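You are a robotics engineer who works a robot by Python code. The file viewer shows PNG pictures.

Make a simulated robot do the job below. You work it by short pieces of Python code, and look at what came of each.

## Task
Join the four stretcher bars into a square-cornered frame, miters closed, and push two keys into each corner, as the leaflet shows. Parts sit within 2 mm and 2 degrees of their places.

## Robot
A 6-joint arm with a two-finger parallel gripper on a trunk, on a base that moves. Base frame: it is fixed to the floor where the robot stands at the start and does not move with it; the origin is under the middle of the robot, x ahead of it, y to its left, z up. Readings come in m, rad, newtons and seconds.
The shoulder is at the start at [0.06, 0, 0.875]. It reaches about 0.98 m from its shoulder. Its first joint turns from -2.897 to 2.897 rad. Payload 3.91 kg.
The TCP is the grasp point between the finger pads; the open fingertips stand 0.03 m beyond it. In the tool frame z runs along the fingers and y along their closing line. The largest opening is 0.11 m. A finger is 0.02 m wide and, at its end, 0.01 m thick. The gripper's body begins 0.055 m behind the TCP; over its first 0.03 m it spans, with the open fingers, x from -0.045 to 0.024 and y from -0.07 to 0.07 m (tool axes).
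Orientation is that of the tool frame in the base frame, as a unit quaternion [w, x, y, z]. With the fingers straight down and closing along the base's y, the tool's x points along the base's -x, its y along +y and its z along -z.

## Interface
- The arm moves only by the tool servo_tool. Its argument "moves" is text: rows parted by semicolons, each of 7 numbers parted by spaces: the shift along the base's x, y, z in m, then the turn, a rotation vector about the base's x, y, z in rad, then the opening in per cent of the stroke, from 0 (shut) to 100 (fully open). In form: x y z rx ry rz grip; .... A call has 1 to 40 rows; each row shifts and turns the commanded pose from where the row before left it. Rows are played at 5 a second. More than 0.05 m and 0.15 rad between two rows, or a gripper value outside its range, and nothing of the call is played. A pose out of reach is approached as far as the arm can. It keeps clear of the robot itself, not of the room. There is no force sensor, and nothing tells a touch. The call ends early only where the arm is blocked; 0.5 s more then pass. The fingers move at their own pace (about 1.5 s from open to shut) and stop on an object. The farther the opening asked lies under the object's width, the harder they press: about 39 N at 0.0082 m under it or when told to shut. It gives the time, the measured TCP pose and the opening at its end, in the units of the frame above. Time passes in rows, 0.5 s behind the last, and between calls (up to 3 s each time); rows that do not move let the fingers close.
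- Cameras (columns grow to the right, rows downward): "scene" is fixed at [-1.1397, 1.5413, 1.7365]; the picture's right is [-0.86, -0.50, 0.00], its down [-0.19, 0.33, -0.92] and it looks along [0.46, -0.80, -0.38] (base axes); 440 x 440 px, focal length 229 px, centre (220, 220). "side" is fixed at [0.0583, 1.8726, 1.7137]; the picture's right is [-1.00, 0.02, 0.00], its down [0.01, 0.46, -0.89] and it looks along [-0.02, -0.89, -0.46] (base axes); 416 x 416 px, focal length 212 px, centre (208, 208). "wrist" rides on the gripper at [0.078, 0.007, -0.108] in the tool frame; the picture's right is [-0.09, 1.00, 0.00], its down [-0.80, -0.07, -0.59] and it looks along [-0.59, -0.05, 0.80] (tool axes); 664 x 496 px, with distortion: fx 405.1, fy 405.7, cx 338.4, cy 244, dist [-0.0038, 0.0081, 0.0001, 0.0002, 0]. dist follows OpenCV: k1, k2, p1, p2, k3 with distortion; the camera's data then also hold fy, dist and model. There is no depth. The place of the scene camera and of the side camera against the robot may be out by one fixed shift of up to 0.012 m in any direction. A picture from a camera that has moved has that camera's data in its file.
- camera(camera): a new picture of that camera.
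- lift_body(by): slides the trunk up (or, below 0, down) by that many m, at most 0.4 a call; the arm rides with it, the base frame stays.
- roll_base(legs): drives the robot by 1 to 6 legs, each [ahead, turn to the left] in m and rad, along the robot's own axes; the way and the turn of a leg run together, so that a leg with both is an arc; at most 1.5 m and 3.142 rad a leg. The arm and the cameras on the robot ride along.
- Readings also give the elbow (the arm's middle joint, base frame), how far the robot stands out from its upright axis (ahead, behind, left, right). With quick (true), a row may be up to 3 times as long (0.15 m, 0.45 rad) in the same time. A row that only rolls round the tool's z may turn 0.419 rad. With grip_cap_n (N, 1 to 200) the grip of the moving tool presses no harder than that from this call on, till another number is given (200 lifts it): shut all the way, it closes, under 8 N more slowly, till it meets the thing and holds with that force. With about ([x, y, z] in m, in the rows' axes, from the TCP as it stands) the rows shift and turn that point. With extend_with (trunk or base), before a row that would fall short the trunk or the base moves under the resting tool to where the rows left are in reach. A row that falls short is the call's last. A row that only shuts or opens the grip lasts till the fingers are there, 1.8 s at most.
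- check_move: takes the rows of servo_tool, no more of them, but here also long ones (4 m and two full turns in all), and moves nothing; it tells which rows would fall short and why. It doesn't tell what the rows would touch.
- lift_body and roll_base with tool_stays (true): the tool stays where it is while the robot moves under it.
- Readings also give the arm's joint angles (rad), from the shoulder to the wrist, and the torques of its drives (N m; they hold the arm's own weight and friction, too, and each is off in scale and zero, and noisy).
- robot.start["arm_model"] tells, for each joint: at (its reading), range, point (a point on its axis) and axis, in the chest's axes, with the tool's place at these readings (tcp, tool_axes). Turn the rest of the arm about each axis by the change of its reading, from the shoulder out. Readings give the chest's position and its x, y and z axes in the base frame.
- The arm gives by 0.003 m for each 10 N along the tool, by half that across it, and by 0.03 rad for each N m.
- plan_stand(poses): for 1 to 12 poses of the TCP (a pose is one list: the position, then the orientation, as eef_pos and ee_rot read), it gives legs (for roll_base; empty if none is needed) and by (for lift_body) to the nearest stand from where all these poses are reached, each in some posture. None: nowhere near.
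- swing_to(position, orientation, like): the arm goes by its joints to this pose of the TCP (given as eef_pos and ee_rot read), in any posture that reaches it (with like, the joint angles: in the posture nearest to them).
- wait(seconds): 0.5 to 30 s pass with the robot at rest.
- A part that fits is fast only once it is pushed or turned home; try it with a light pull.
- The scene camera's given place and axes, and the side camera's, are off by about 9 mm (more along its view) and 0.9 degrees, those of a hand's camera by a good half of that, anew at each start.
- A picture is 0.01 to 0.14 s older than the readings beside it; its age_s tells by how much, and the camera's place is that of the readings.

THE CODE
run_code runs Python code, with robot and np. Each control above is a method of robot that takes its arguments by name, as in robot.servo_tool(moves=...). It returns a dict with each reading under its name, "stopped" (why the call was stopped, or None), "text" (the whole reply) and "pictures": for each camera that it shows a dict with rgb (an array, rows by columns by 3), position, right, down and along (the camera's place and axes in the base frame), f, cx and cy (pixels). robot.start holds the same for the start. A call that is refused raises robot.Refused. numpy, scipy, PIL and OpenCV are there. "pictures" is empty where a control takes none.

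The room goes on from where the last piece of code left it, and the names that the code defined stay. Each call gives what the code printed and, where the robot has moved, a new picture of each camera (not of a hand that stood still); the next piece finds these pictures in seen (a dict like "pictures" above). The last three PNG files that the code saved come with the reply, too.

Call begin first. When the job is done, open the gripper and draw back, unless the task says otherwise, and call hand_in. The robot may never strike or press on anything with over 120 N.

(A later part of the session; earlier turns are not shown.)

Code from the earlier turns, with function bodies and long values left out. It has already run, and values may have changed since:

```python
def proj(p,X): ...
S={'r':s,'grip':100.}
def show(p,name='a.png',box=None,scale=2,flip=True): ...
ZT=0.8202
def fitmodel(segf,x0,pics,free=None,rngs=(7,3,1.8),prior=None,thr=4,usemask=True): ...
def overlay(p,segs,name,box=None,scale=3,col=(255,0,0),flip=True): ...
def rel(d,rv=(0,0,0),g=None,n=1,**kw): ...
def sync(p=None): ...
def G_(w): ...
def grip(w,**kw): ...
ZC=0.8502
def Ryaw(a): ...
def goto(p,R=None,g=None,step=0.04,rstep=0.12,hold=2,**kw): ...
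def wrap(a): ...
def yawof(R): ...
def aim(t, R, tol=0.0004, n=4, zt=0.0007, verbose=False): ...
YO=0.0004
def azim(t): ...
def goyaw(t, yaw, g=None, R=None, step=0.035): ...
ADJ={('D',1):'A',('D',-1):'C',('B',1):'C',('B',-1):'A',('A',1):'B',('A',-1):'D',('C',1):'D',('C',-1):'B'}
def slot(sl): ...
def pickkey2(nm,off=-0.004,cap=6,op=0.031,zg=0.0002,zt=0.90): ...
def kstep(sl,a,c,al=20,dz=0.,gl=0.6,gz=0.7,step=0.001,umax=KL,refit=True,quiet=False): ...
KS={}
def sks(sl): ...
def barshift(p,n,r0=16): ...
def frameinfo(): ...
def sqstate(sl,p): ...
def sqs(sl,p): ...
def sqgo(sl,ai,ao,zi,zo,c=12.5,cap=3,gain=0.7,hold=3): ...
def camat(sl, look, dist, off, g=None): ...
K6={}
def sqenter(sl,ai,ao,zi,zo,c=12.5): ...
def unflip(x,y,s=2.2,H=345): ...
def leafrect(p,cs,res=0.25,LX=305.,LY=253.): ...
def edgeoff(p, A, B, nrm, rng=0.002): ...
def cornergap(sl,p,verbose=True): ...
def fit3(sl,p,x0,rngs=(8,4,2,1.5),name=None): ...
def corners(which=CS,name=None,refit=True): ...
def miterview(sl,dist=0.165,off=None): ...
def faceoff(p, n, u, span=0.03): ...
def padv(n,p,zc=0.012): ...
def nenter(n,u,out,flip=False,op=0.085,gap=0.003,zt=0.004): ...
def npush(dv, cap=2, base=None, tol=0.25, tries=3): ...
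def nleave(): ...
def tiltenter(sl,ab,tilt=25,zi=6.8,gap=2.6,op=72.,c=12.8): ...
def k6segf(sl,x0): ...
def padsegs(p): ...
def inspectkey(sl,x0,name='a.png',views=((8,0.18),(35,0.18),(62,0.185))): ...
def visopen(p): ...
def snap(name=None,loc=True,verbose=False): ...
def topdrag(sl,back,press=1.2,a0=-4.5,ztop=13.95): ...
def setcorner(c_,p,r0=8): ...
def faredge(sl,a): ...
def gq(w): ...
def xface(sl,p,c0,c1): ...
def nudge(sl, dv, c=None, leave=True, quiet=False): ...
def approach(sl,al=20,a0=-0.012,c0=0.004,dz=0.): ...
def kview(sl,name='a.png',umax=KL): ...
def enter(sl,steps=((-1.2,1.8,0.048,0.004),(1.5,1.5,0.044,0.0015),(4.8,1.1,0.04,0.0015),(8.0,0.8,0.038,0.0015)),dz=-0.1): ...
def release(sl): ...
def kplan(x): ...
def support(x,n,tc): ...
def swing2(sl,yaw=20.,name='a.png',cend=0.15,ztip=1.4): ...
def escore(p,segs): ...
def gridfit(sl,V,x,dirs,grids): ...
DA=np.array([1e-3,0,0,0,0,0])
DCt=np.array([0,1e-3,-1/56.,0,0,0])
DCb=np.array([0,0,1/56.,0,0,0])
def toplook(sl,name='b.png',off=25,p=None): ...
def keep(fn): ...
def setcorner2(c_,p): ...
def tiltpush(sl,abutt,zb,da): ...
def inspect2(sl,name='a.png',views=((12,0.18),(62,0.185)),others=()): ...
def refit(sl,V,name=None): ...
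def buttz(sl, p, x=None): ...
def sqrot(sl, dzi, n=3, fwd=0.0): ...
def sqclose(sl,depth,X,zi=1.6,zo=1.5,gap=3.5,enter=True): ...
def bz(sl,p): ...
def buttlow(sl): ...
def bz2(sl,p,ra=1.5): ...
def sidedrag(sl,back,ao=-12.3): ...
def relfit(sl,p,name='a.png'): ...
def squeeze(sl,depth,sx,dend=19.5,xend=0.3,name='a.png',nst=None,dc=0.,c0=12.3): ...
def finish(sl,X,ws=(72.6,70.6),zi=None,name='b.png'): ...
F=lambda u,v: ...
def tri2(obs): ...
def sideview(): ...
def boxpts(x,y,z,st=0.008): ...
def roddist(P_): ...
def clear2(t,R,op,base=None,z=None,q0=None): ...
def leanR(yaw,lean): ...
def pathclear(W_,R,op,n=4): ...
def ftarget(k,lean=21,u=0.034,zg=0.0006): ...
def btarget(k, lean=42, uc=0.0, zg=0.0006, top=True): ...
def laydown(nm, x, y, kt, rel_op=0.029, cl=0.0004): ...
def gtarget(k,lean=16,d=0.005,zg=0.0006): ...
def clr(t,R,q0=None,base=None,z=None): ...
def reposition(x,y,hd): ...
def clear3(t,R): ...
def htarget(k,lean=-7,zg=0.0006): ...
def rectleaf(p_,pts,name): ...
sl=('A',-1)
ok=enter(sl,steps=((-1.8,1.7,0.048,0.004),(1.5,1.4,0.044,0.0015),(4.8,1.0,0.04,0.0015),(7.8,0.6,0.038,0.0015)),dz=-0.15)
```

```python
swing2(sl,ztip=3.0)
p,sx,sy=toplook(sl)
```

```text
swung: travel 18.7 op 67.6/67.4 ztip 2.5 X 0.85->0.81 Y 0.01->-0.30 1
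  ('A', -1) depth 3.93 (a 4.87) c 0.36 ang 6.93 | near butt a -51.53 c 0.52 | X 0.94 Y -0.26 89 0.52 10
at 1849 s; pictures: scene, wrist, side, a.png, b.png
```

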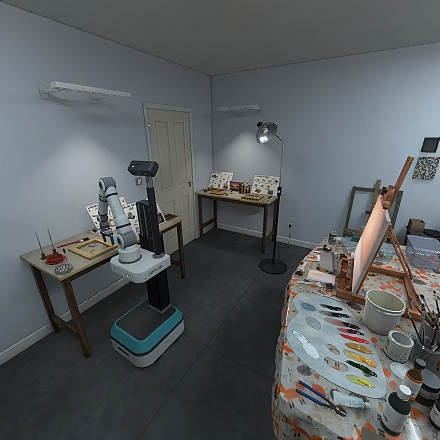

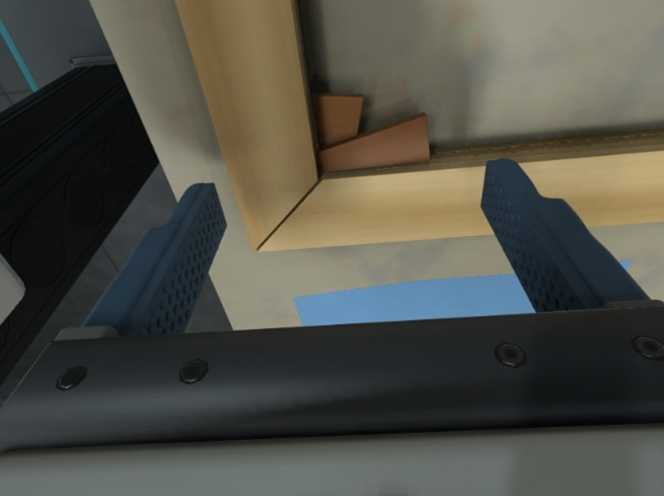

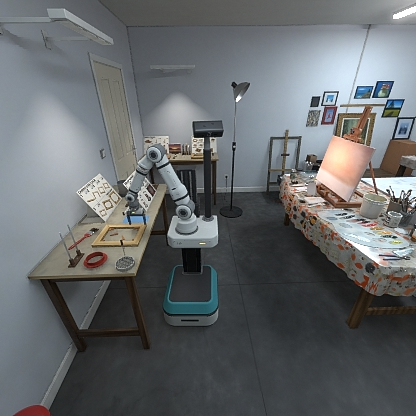

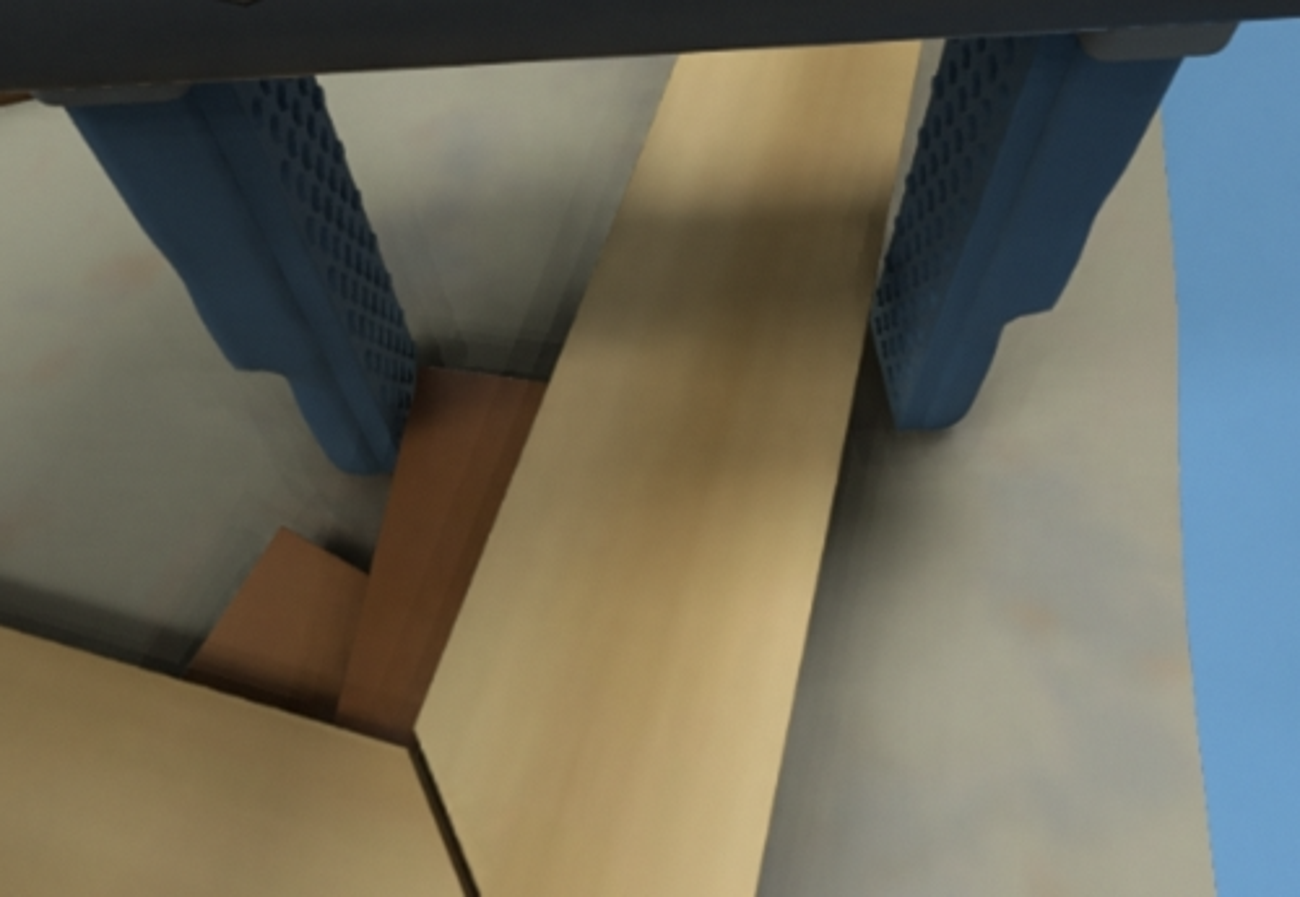

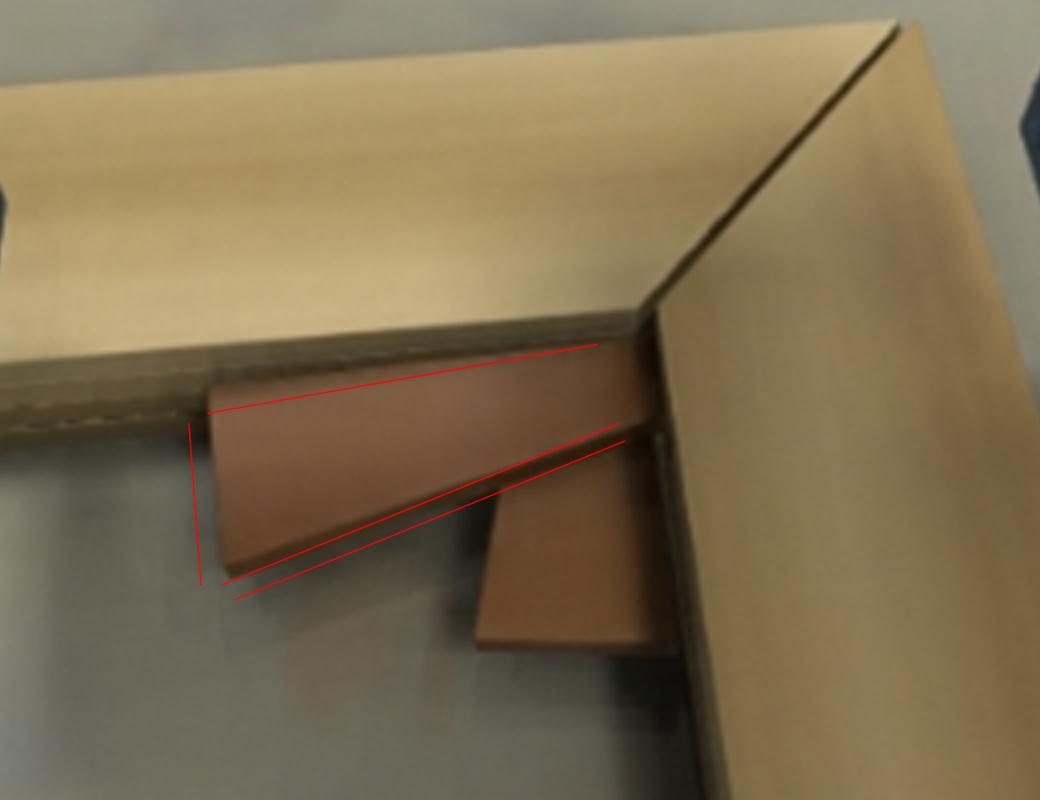

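```python
def toplook(sl,name='b.png',off=25,p=None,a0=None):
    O,e1,e2,zc=slot(sl)
    if p is None:
        t,R=camat(sl,np.r_[O-0.02*e1+0.01*e2,ZT+0.01],0.185,off);goto([S['cp'][0],S['cp'][1],max(S['cp'][2],0.89)],hold=0)
        goyaw(t,np.arctan2(-e2[1],-e2[0]),g=G_(0.098),R=R);p=snap()
    sx,sy=barshift(p,sl[0],r0=12),barshift(p,ADJ[sl],r0=8);x=K6[sl].copy();x[1]=(0.6-sy)/1e3;x[2]=np.radians(6.75)
    if a0 is not None: x[0]=a0/1e3
    prop=sl[1]<0 and (ADJ[sl],1) in K6
    def nat(x):
        a=x[0]*1e3-sx;x[3]=min(np.arctan(0.87/(a+1)),np.arctan(4.55/(56-a)) if sl[1]>0 else(0.06 if prop else 1));x[4]=-0.00055-x[3]*sx/1e3;return a
    nat(x);x=gridfit(sl,[p],x,[DA],[np.arange(-4,4.1,0.25)]);nat(x)
    x=gridfit(sl,[p],x,[DCt,DCb],[np.arange(-0.8,3,0.4),np.arange(-1.4,3.5,0.3)])
    x=gridfit(sl,[p],x,[DA],[np.arange(-2,2.1,0.25)])
    x,i=fitmodel(k6segf(sl,x),x,[p],free=[0,1,2],rngs=(1.5,1.5),prior=[0.004,0.001,0.03,0.06,0.001,0.03]);a=nat(x)
    K6[sl]=x;KS[sl]=x[:4].copy();P_=kplan(x)
    print('  %s depth %.2f (a %.2f) c %.2f ang %.2f | near butt a %.2f c %.2f | X %.2f Y %.2f'%(sl,a,x[0]*1e3,x[1]*1e3,np.degrees(x[2]),P_[3,0],P_[3,1],sx,sy),i['n'],i['med'],p['nm'])
    if name:
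        u=proj(p,np.r_[O-0.015*e1+0.01*e2,ZT+0.012])[0];overlay(p,k6segf(sl,x)(x,p),name,box=(max(0,int(u[0]-130)),max(0,int(u[1]-90)),int(u[0]+130),int(u[1]+110)),scale=4)
    return p,sx,sy
p,sx,sy=toplook(sl,p=p,a0=8)
```

```text
('A', -1) depth 6.81 (a 7.75) c 0.78 ang 6.25 | near butt a -48.64 c 0.26 | X 0.94 Y -0.26 182 0.23 10
at 1849 s; pictures: b.png
```

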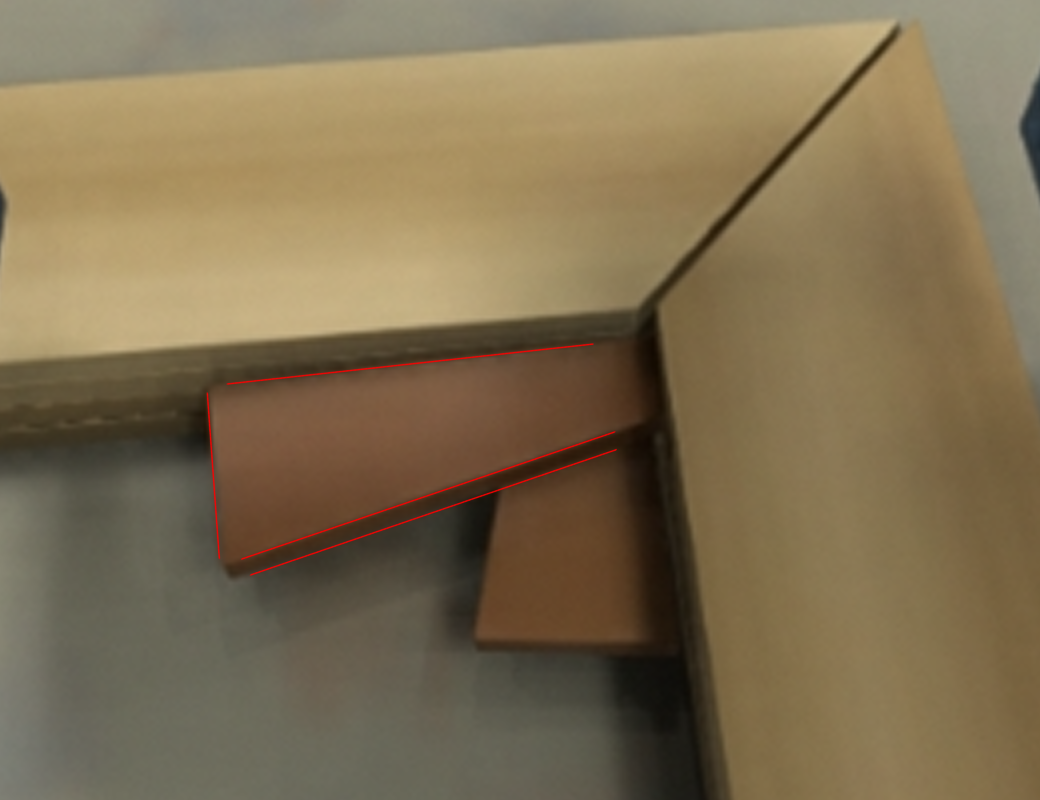

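```python
def squeeze(sl,depth,sx,dend=19.5,xend=0.3,name='a.png',nst=None,dc=0.,c0=12.6):
    prop=sl[1]<0 and (ADJ[sl],1) in K6
    zi=1.0 if sl[1]>0 else(4.0 if prop else 2.0);zo=zi+(3.0 if prop else 5.0);ab=sx+depth-56.4
    p=sqenter(sl,ab-4.0,38+sx+4.3,zi+0.2,zo+0.2,c=c0+dc)
    sqgo(sl,ab-0.6,38+sx+1.0,zi,zo,c=c0+dc);p=snap();print('  ',sqs(sl,p),'X %.2f'%barshift(p,sl[0],r0=12))
    n=max(1,int(round((dend-depth)/3.9))) if nst is None else nst;zb=lambda d:max(-0.87*(56-d)/(d+1),-0.06*(56-d) if prop else -99)
    s_=sqstate(sl,p);cs=s_[1]
    for k in range(1,n+1):
        d=depth+(dend-depth)*k/n;X=sx+(xend-sx)*k/n;z=zi+(zb(d)-zb(depth))+0.5*k;off=max(0,(19.8-zo)*(zo-z)/78)
        s_=sqstate(sl,p);cw=cs-dc*k/n;cm=(s_[1]+s_[4])/2
        sqgo(sl,X+d-56.4,38+X+off+0.1,z,zo,c=cm+1.2*(cw-s_[1]));p=snap();print('  ',sqs(sl,p),'X %.2f'%barshift(p,sl[0],r0=12))
    if name: show(p,name,box=(150,60,560,330),scale=2.5)
    s_=sqstate(sl,p);x=K6[sl].copy();x[0]=(s_[0]+56.6)/1e3;x[1]=0.0003;x[2]=np.radians(6.75);x[3]=0.04;K6[sl]=x
    grip(p['open']+0.008,grip_cap_n=200);rel((0,0,0.035),n=3)
sync()
squeeze(sl,6.9,sx,dend=20,xend=-0.3,dc=0.3)
p,sx,sy=toplook(sl)
```

```text
inner a -48.4 c 12.8 z 3.9 | outer a 39.3 c 12.8 z 7.3 | op 87.8 X 0.36
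   inner a -44.0 c 12.4 z 4.9 | outer a 38.8 c 12.4 z 6.9 | op 82.9 X -0.23
   inner a -40.4 c 13.0 z 4.4 | outer a 38.9 c 13.0 z 5.3 | op 79.3 X -0.27
   inner a -36.7 c 12.9 z 6.9 | outer a 37.5 c 12.8 z 7.2 | op 74.2 X -0.70
  ('A', -1) depth 21.18 (a 20.01) c 0.92 ang 6.80 | near butt a -36.38 c 0.95 | X -1.17 Y 0.22 136 0.12 10
at 1864 s; pictures: scene, wrist, side, a.png, b.png
```

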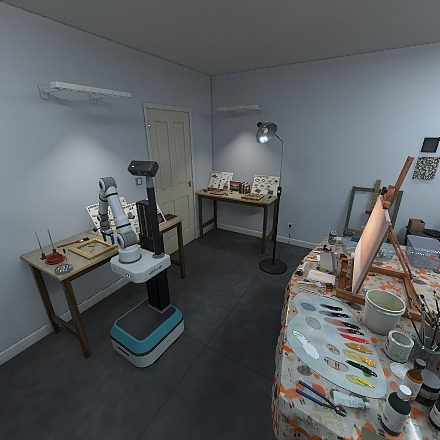

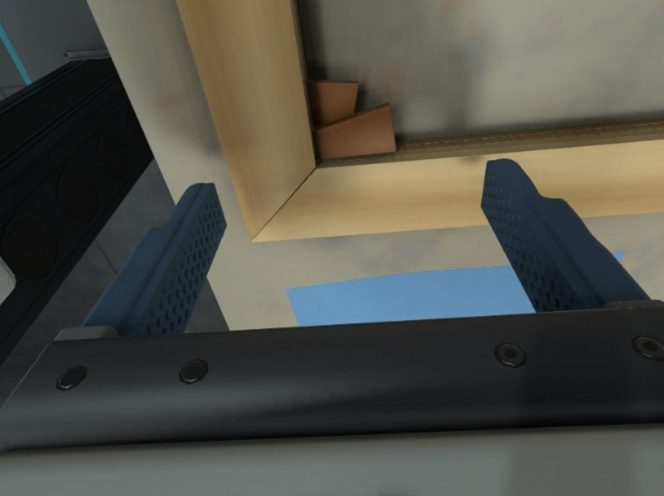

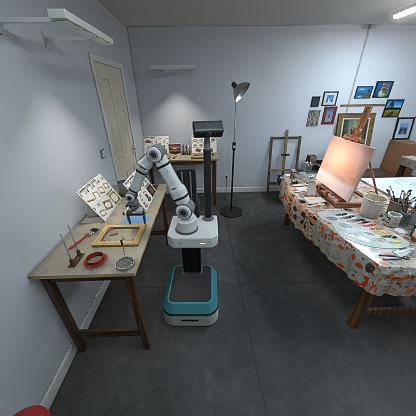

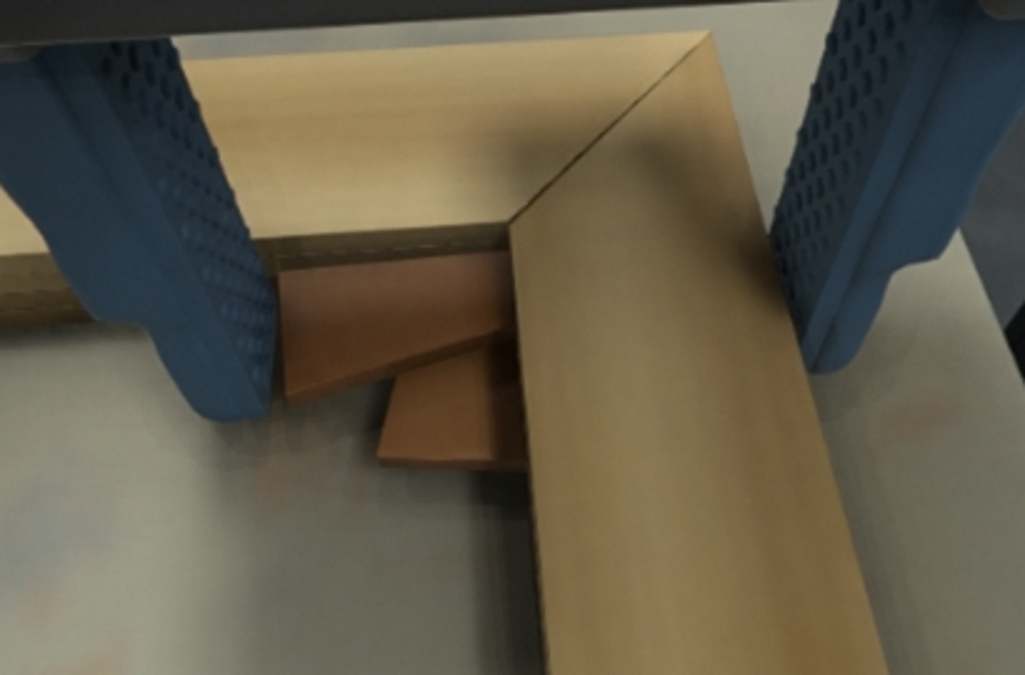

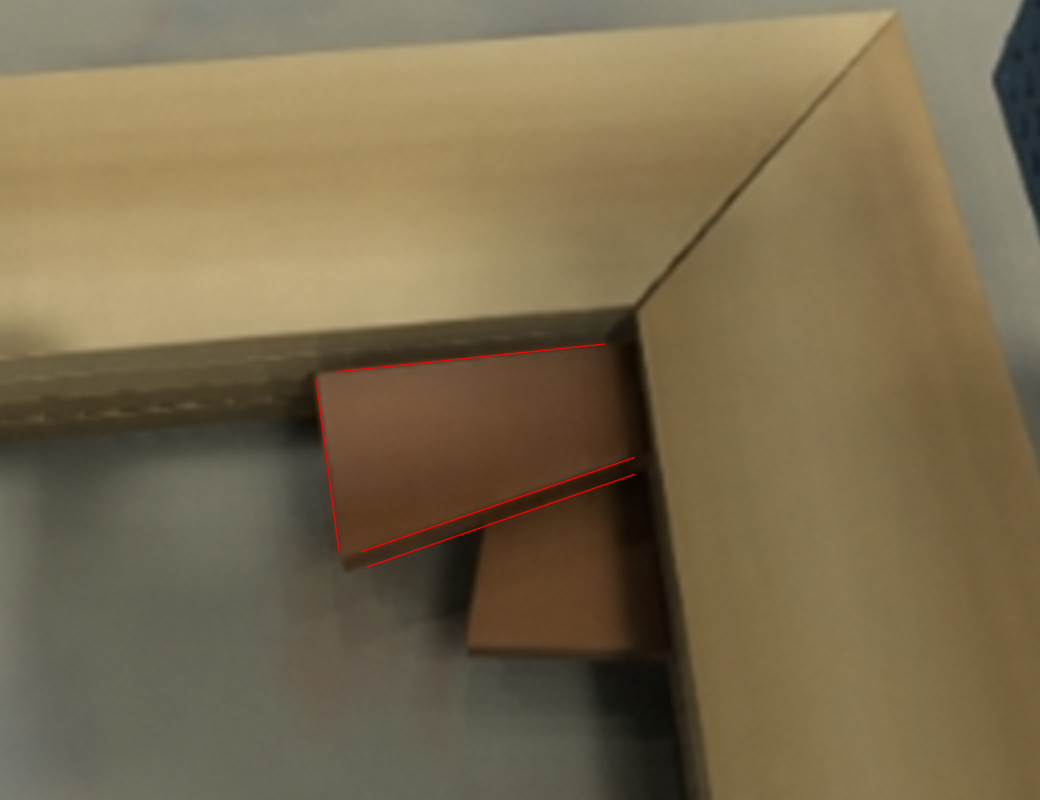

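```python
def swing3(sl,yaw=20.,name='a.png',cend=0.15,ztip=None,op=96.,toff=-5.,da=0.,tcs=None):
    ztip=(1.6 if sl[1]>0 else 4.0) if ztip is None else ztip
    O,e1,e2,zc=slot(sl);x=K6[sl];n=np.array([np.sin(np.radians(yaw)),np.cos(np.radians(yaw))]);tt=np.array([n[1],-n[0]])
    W2=lambda q:e1*q[0]+e2*q[1];fb=kplan(x)[2];tc=fb@tt+toff
    s0=support(x,n,tc)+3.8;mid=n*(s0-op/2)+tt*tc;xt=W2(tt);R=Ryaw(np.arctan2(-xt[1],-xt[0]))
    if abs(wrap(azim(np.r_[O,0])-yawof(R)))>2.8: R=Ryaw(yawof(R)+np.pi)
    t=np.r_[O+W2(mid)/1e3,ZC-0.0003+ztip/1e3]-R[:,1]*YO
    goto([S['cp'][0],S['cp'][1],max(S['cp'][2],0.89)],hold=0);goyaw(np.r_[t[:2],0.885],yawof(R),g=G_(op/1e3));p=snap();bb=S['cp']-p['t']
    goto(t+bb+[0,0,0.001],step=0.008);p=aim(t,R,tol=0.0012,zt=0.0008,n=3)
    sy=barshift(p,ADJ[sl],r0=6);sy=sy if np.isfinite(sy) else 0.;sx=barshift(p,sl[0],r0=12)
    m=p['t']+p['Rt'][:,1]*YO+p['Rt'][:,2]*0.027;q=np.array([(m[:2]-O)@e1,(m[:2]-O)@e2])*1e3;pad=q@n+p['open']*500
    xf=x.copy();xf[0]+=da/1e3;xf[1]=(cend-sy)/1e3;xf[2]=np.radians(6.75);tr=pad-support(xf,n,q@tt)
    w=gq(p['open']*1e3-2*tr);grip(w/1e3,grip_cap_n=200);p=snap()
    print('  swung: travel %.1f op %.1f/%.1f ztip %.1f'%(tr,w,p['open']*1e3,(p['t'][2]-ZC)*1e3+0.3),'X %.2f->%.2f Y %.2f->%.2f'%(sx,barshift(p,sl[0],r0=12),sy,barshift(p,ADJ[sl],r0=6)),p['nm'])
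    grip(w/1e3+0.007);rel((0,0,0.035),n=3);K6[sl]=xf
    if name: show(p,name,box=(100,0,600,345),scale=2.2)
swing3(sl)
p,sx,sy=toplook(sl)
```

```text
swung: travel 4.6 op 87.4/87.0 ztip 3.9 X -1.12->-1.09 Y 0.10->0.06 2
  ('A', -1) depth 21.20 (a 19.99) c 1.01 ang 5.74 | near butt a -36.39 c -0.01 | X -1.21 Y 0.19 134 0.18 11
at 1876 s; pictures: scene, wrist, side, a.png, b.png
```

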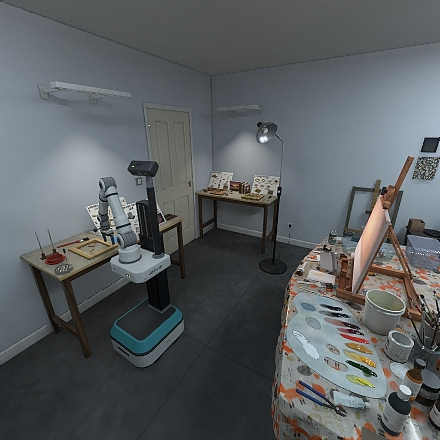

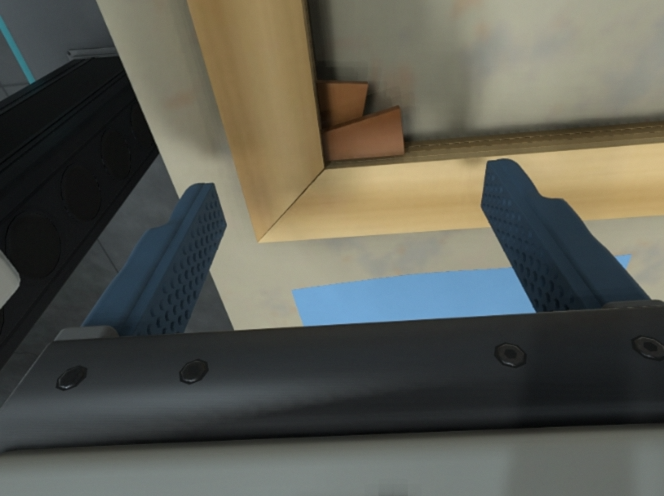

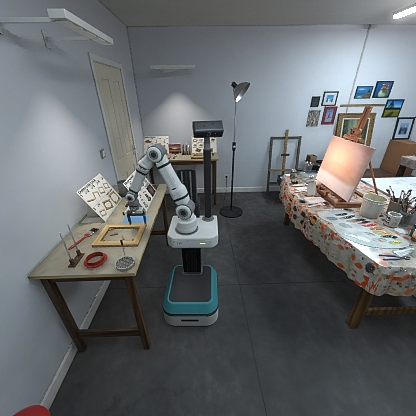

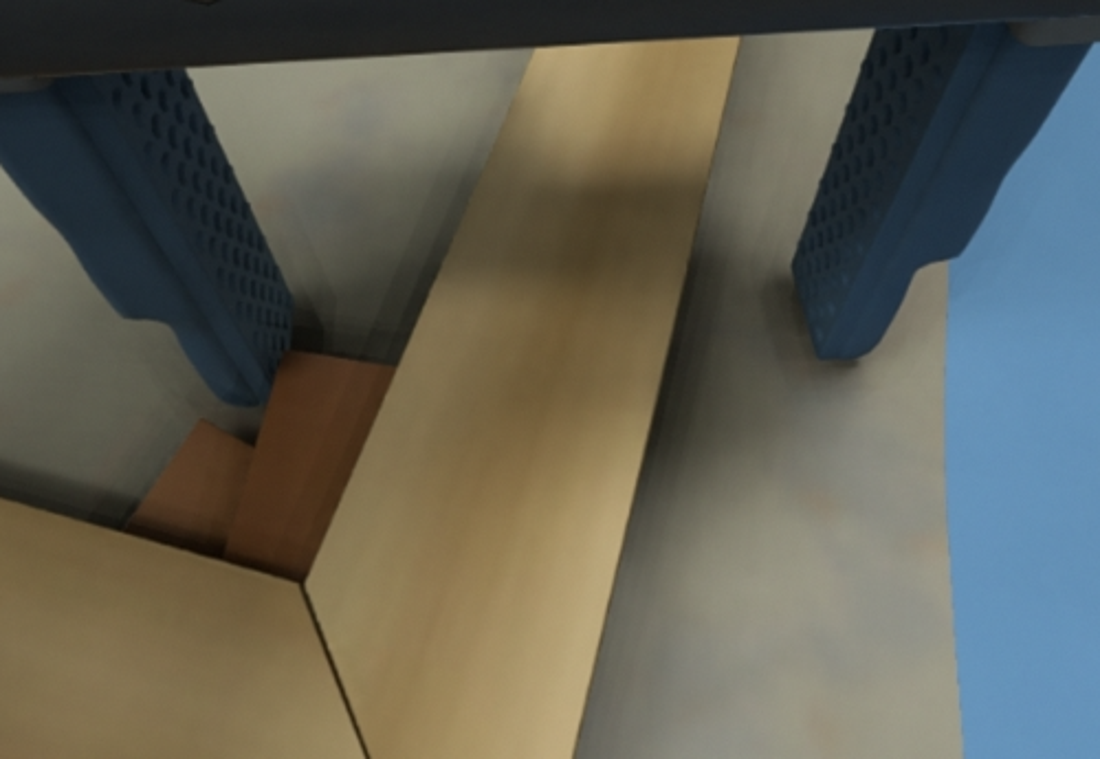

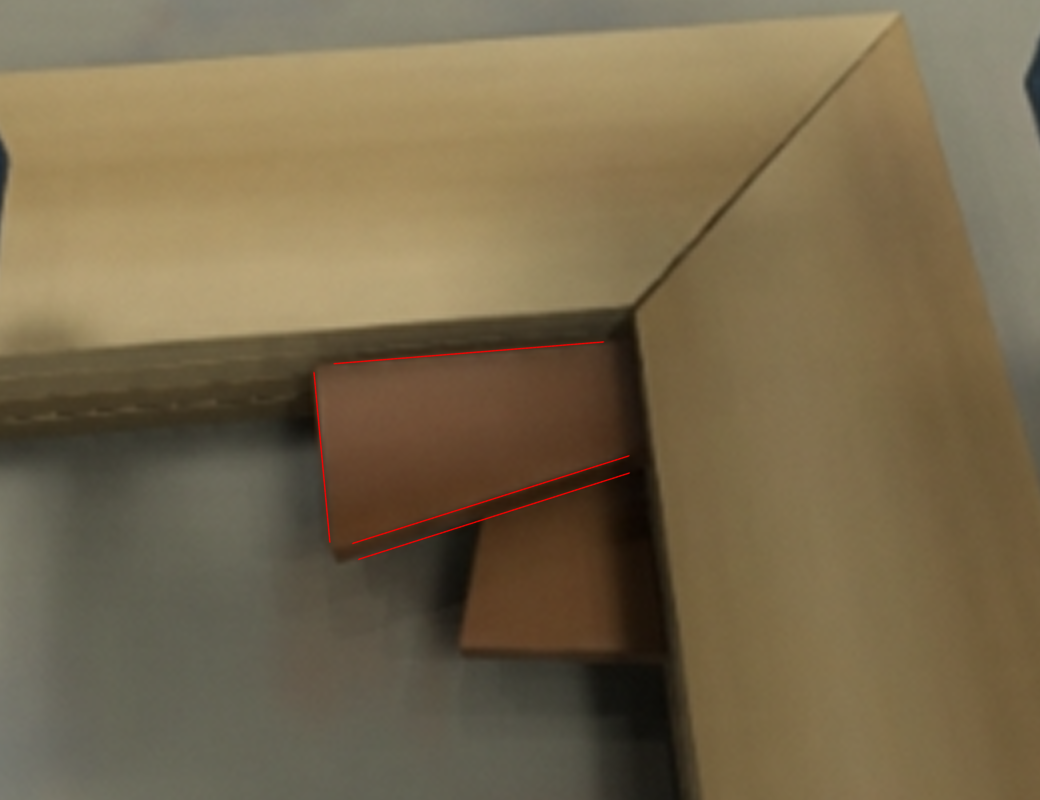

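```python
finish(sl,-0.7)
V=inspect2(sl,views=((14,0.18),(62,0.185)))
```

```text
open  inner a -40.8 c 12.8 z 5.8 | outer a 44.3 c 12.4 z 5.9 | op 85.1
  shut  inner a -34.3 c 12.7 z 5.7 | outer a 37.9 c 12.3 z 5.8 | op 72.2 X -0.67 Y 0.54
  shut  inner a -33.6 c 12.5 z 5.2 | outer a 37.0 c 12.1 z 5.2 | op 70.6 X -0.91 Y 0.52
('A', -1) X in/out -0.20 -0.65  Y in/out 0.20 -0.06 line [0.36 0.23 0.16] gap [0.64 0.52 0.38] => A out by 0.01, D out by 0.72
  X [-0.36, -0.28] Y [0.1, 0.43] [12, 5]
('A', -1) tip a 23.55 c -0.62 ang 6.44 droop 1.83 dz -1.12 roll -0.43 | near butt a -32.84 c -0.95 140 0.06 sd [0.06 0.26 5.07 4.15 0.11 2.79]
at 1886 s; pictures: scene, wrist, side, b.png, a.png
```

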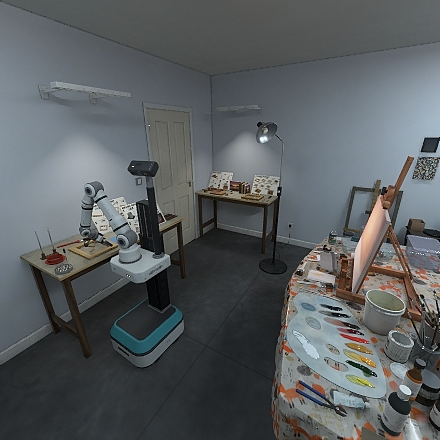

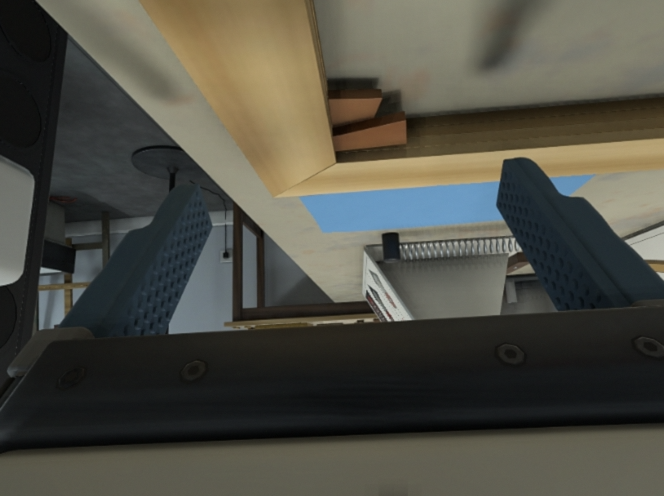

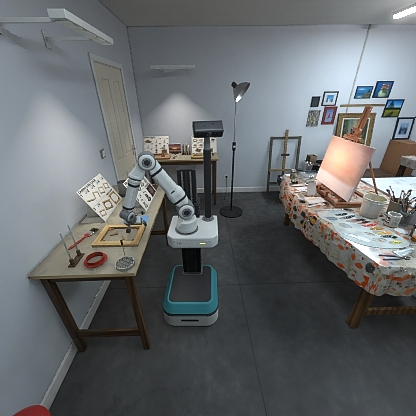

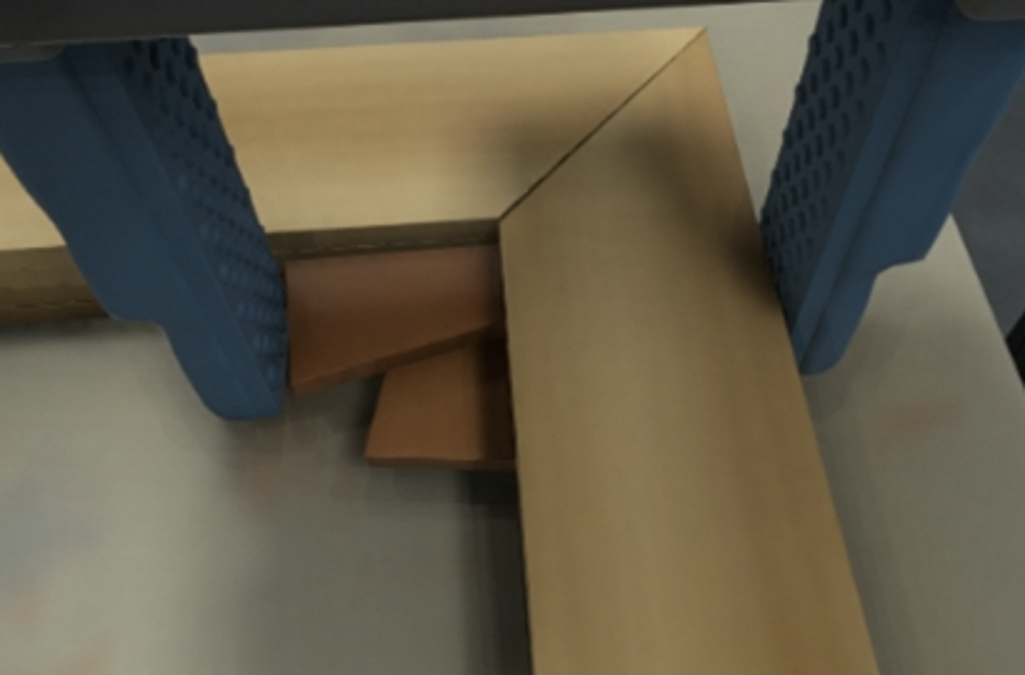

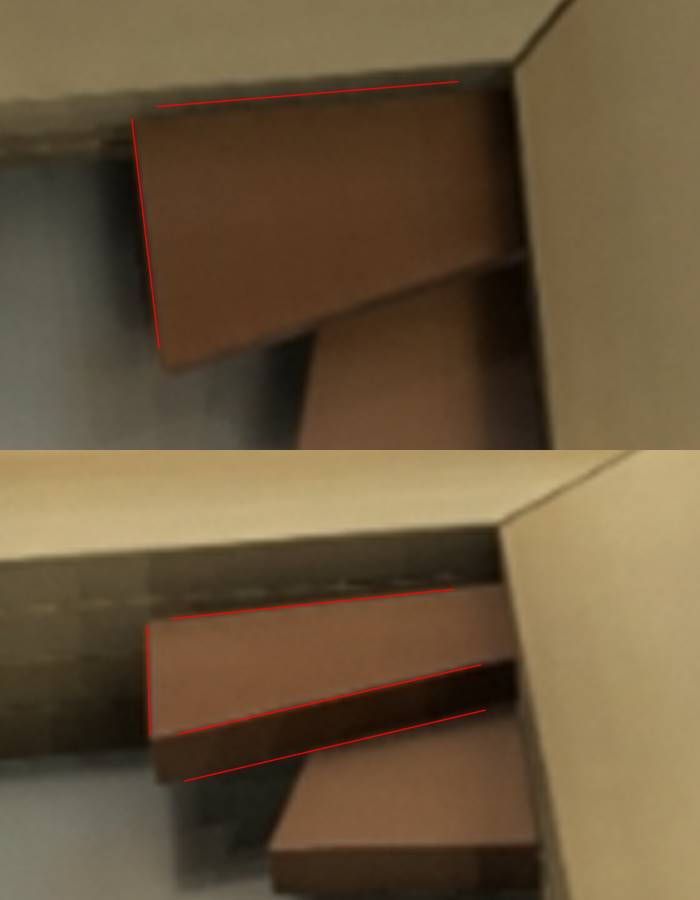

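```python
goto([S['cp'][0],S['cp'][1],0.91],step=0.012,hold=0);sync()
p=pickkey2('f',zg=0.0004)
sl=('A',1)
p=approach(sl,al=22,a0=-0.025,c0=0.005,dz=-1.2)
for i in range(3):
    v,sx,sy=kstep(sl,-22,3.5,dz=-1.6,gz=0.7)
    if v[3]<-1.1: break
kview(sl)
```

```text
pre [  3.93   0.12 -27.56][-0.28 -0.11 -0.08] free [  3.96   0.14 -27.56][-0.37 -0.53 -0.08] z -0.0 75 0.2
held [  4.06   0.41 -28.03][-0.4  -0.16 -0.08] 74 0.18 0.0207
tip a -25.1 c 4.5 ang 21.8 dz -0.14 | butt a -79.6 c 19.1 dz 0.08 | X -0.20 Y 0.10 pitch -0.23 30 q7 -2.618
tip a -21.7 c 5.4 ang 21.7 dz -1.82 | butt a -76.2 c 19.9 dz -1.66 | X -0.15 Y 0.05 | pitch -0.21 yaw 0.03 x 4.15
at 1908 s; pictures: scene, wrist, side, a.png
```

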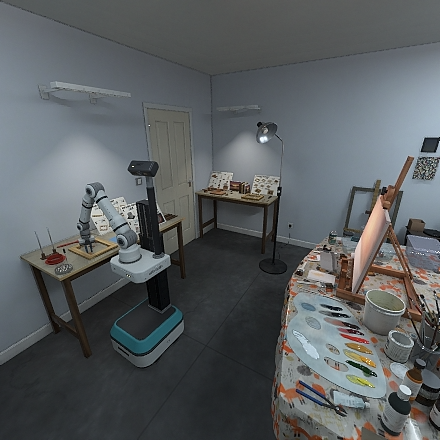

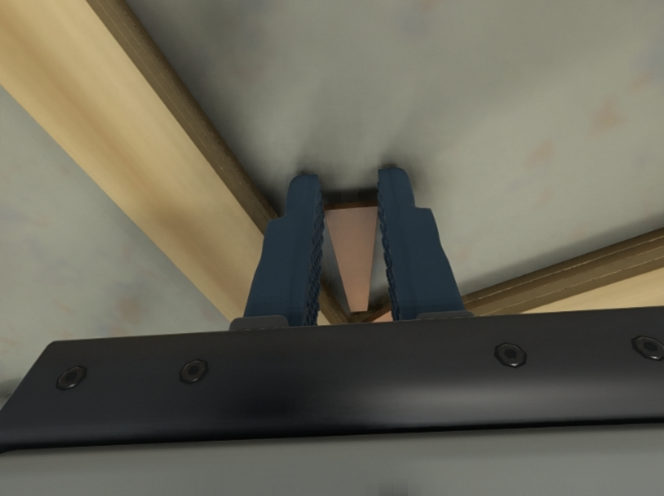

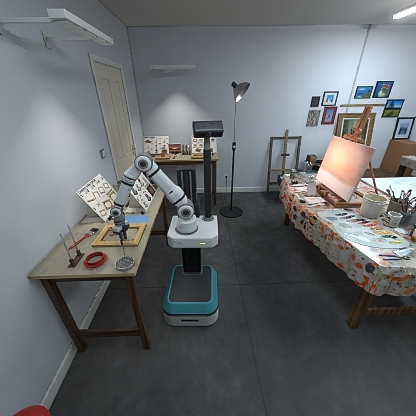

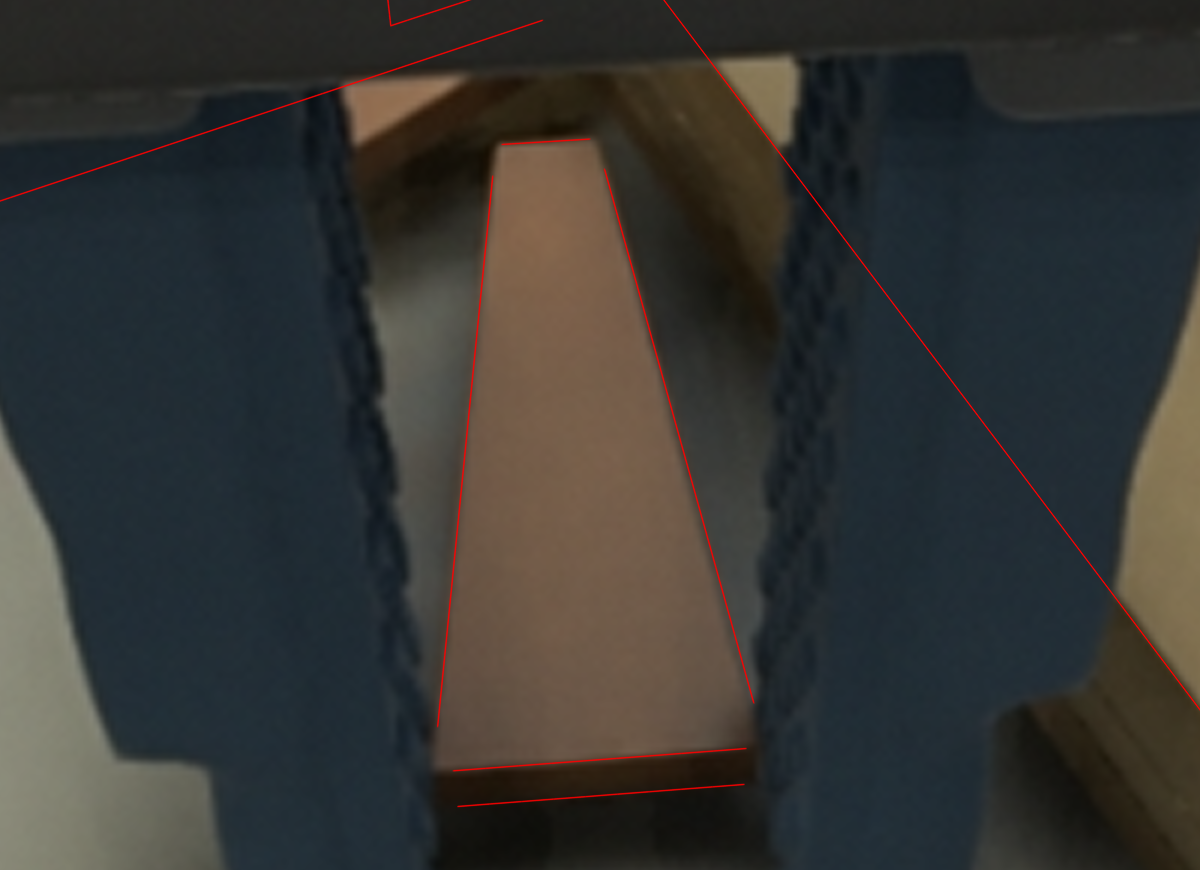

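```python
grip(0,grip_cap_n=2)
kstep(sl,-15,2.8,dz=-1.4,step=0.002,umax=0.046)
kstep(sl,-8.5,2.2,dz=-0.9,step=0.002,umax=0.04)
kstep(sl,-5.5,1.8,dz=-0.2,umax=0.036)
for i in range(4):
    v,sx,sy=kstep(sl,-4.0,1.7,dz=-0.15,gz=0.6,umax=0.033)
    if abs(v[3]+0.15)<0.3: break
kview(sl,umax=0.033)
```

```text
tip a -14.6 c 3.0 ang 21.9 dz -1.47 | butt a -69.0 c 17.7 dz -1.32 | X -0.22 Y -0.00 | pitch -0.21 yaw -0.18 x 4.14
tip a -8.8 c 2.5 ang 21.8 dz -2.29 | butt a -63.2 c 17.2 dz -2.17 | X -0.17 Y 0.08 | pitch -0.21 yaw -0.09 x 4.13
tip a -5.2 c 2.0 ang 21.9 dz 0.03 | butt a -59.7 c 16.7 dz 0.18 | X -0.16 Y 0.06 | pitch -0.21 yaw -0.14 x 4.14
tip a -3.9 c 1.9 ang 21.6 dz 0.90 | butt a -58.4 c 16.3 dz 1.07 | X -0.13 Y 0.05 | pitch -0.21 yaw 0.10 x 4.14
tip a -4.1 c 1.8 ang 21.7 dz -0.47 | butt a -58.6 c 16.3 dz -0.35 | X -0.12 Y 0.08 | pitch -0.21 yaw 0.03 x 4.13
tip a -4.1 c 1.8 ang 21.7 dz -0.25 | butt a -58.6 c 16.3 dz -0.12 | X -0.07 Y 0.11 | pitch -0.21 yaw 0.04 x 4.13
at 1913 s; pictures: scene, wrist, side, a.png
```

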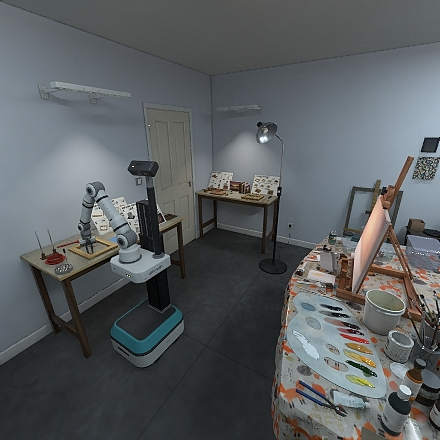

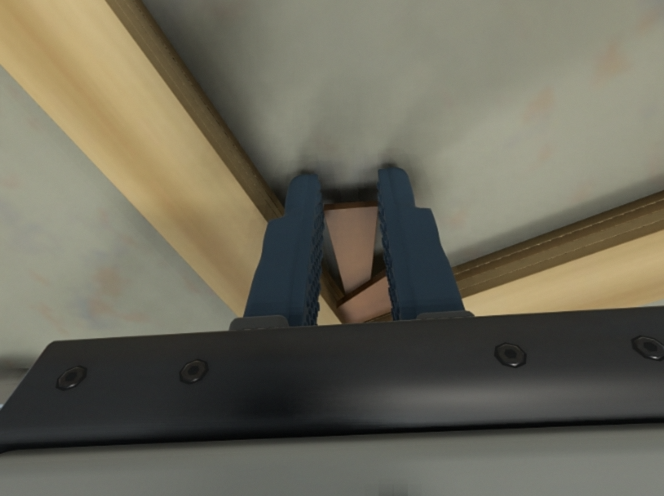

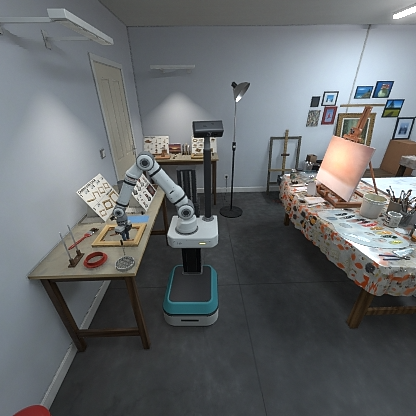

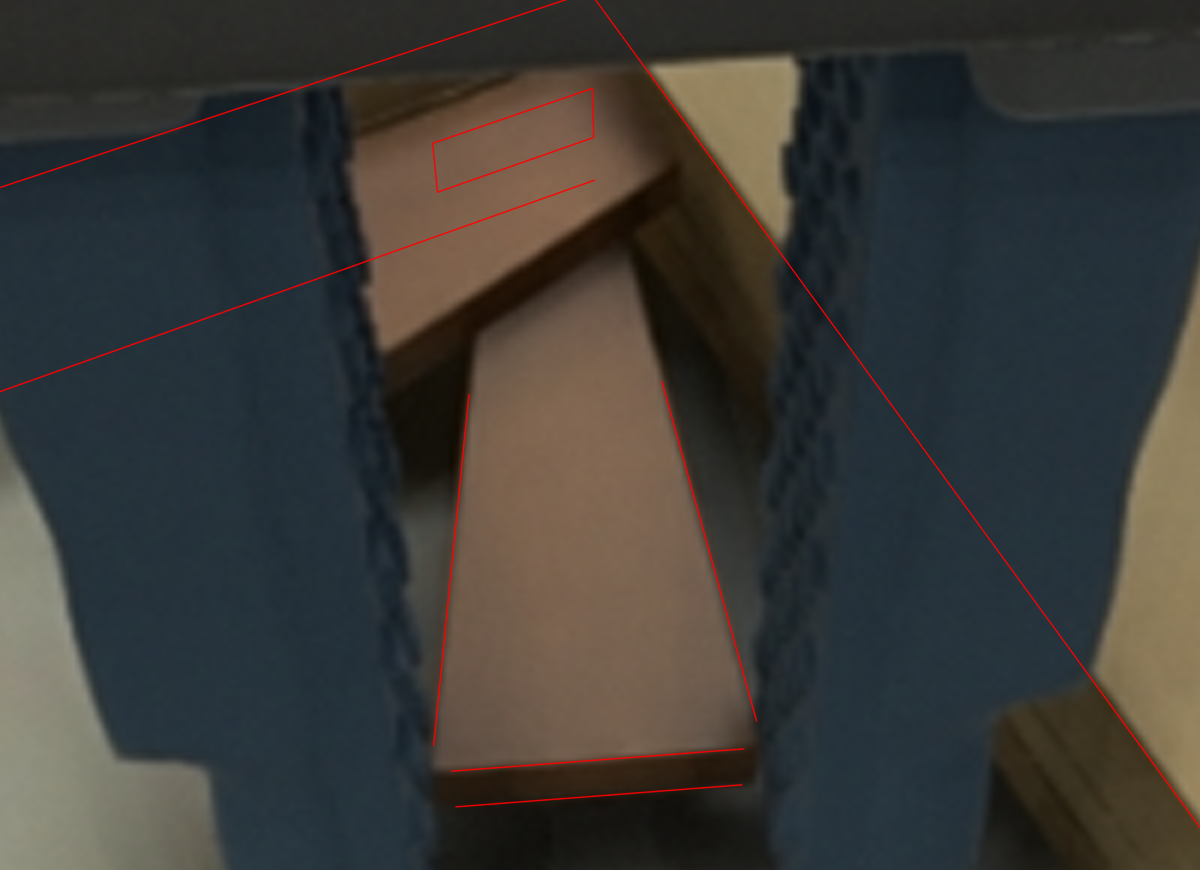

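```python
ok=enter(sl,steps=((-1.5,1.6,0.031,0.004),(1.5,1.3,0.028,0.0015),(4.8,0.9,0.025,0.0015),(7.6,0.5,0.022,0.0015)),dz=-0.15)
kview(sl,'b.png',umax=0.022)
if ok:
    p,sx=release(sl);print(K6[sl],sx,barshift(p,ADJ[sl],r0=8));relfit(sl,p)
```

```text
tip a -1.9 c 2.1 ang 21.6 dz -0.33 | butt a -56.4 c 16.5 dz -0.13 | X 0.10 Y 0.12 | pitch -0.21 yaw 0.10 x 4.14
tip a 1.1 c 1.3 ang 21.7 dz -0.63 | butt a -53.5 c 15.8 dz -0.44 | X 0.66 Y 0.15 | pitch -0.21 yaw 0.05 x 4.12
STOP: a bar moved
at 1915 s; pictures: scene, wrist, side, b.png
```

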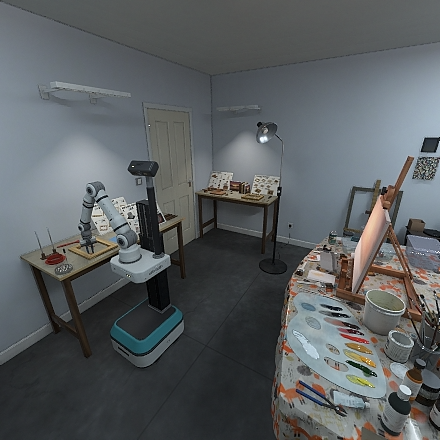

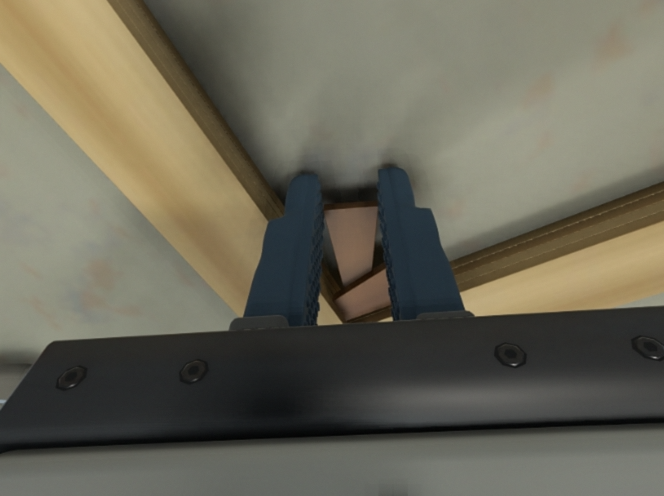

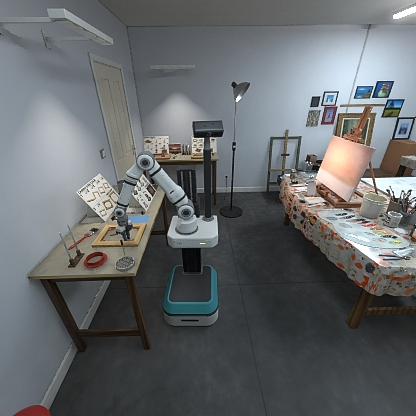

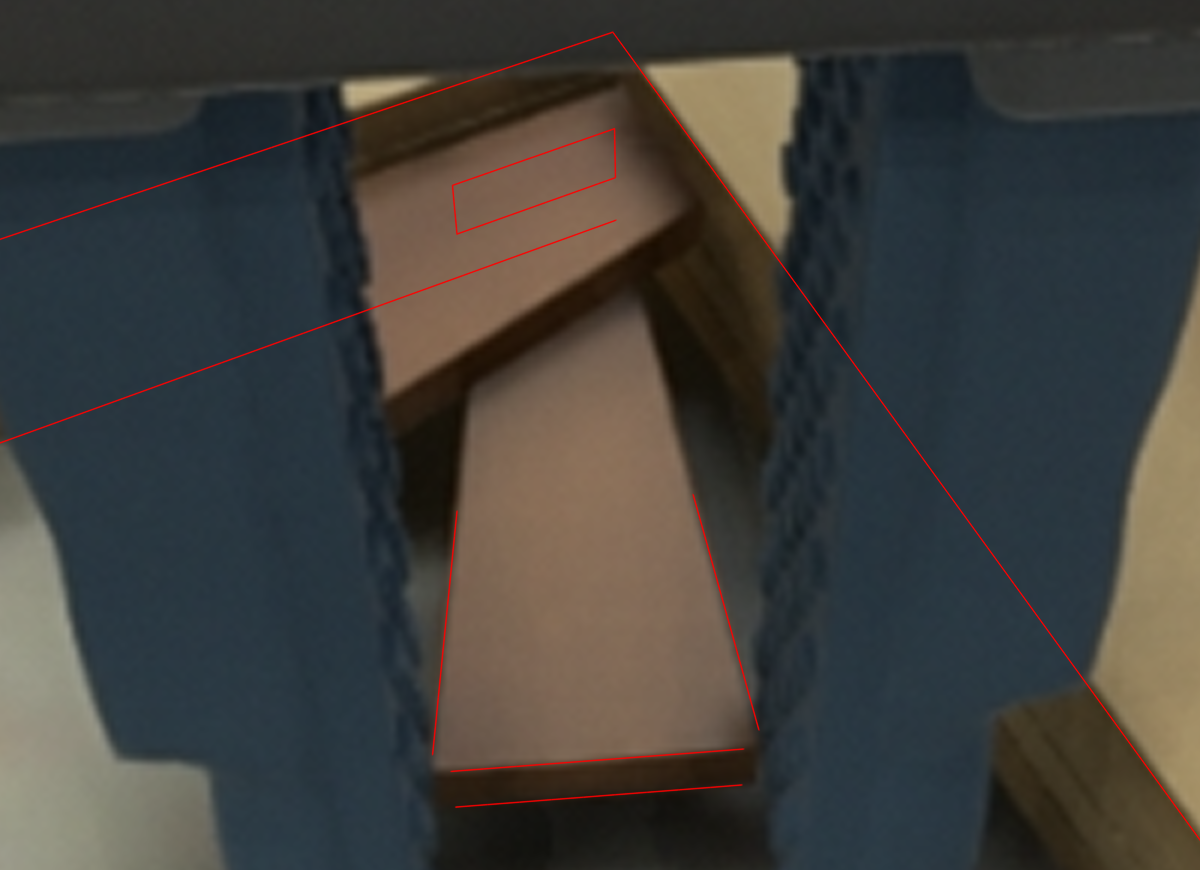

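```python
ok=enter(sl,steps=((2.8,1.2,0.028,0.0015),(5.5,0.9,0.025,0.0015),(8.2,0.5,0.022,0.0015)),dz=0.0)
kview(sl,'b.png',umax=0.022)
if ok:
    p,sx=release(sl);print(K6[sl],sx,barshift(p,ADJ[sl],r0=8));relfit(sl,p)
```

```text
tip a 3.6 c 1.6 ang 21.6 dz -0.09 | butt a -50.9 c 16.0 dz 0.07 | X 0.67 Y 0.21 | pitch -0.21 yaw 0.09 x 4.13
tip a 5.0 c 1.3 ang 21.6 dz -0.22 | butt a -49.5 c 15.7 dz -0.04 | X 0.72 Y 0.20 | pitch -0.21 yaw 0.06 x 4.12
tip a 8.0 c 0.3 ang 21.7 dz 0.34 | butt a -46.5 c 14.8 dz 0.54 | X 1.38 Y 0.17 | pitch -0.21 yaw 0.01 x 4.14
STOP: a bar moved
at 1917 s; pictures: scene, wrist, side, b.png
```

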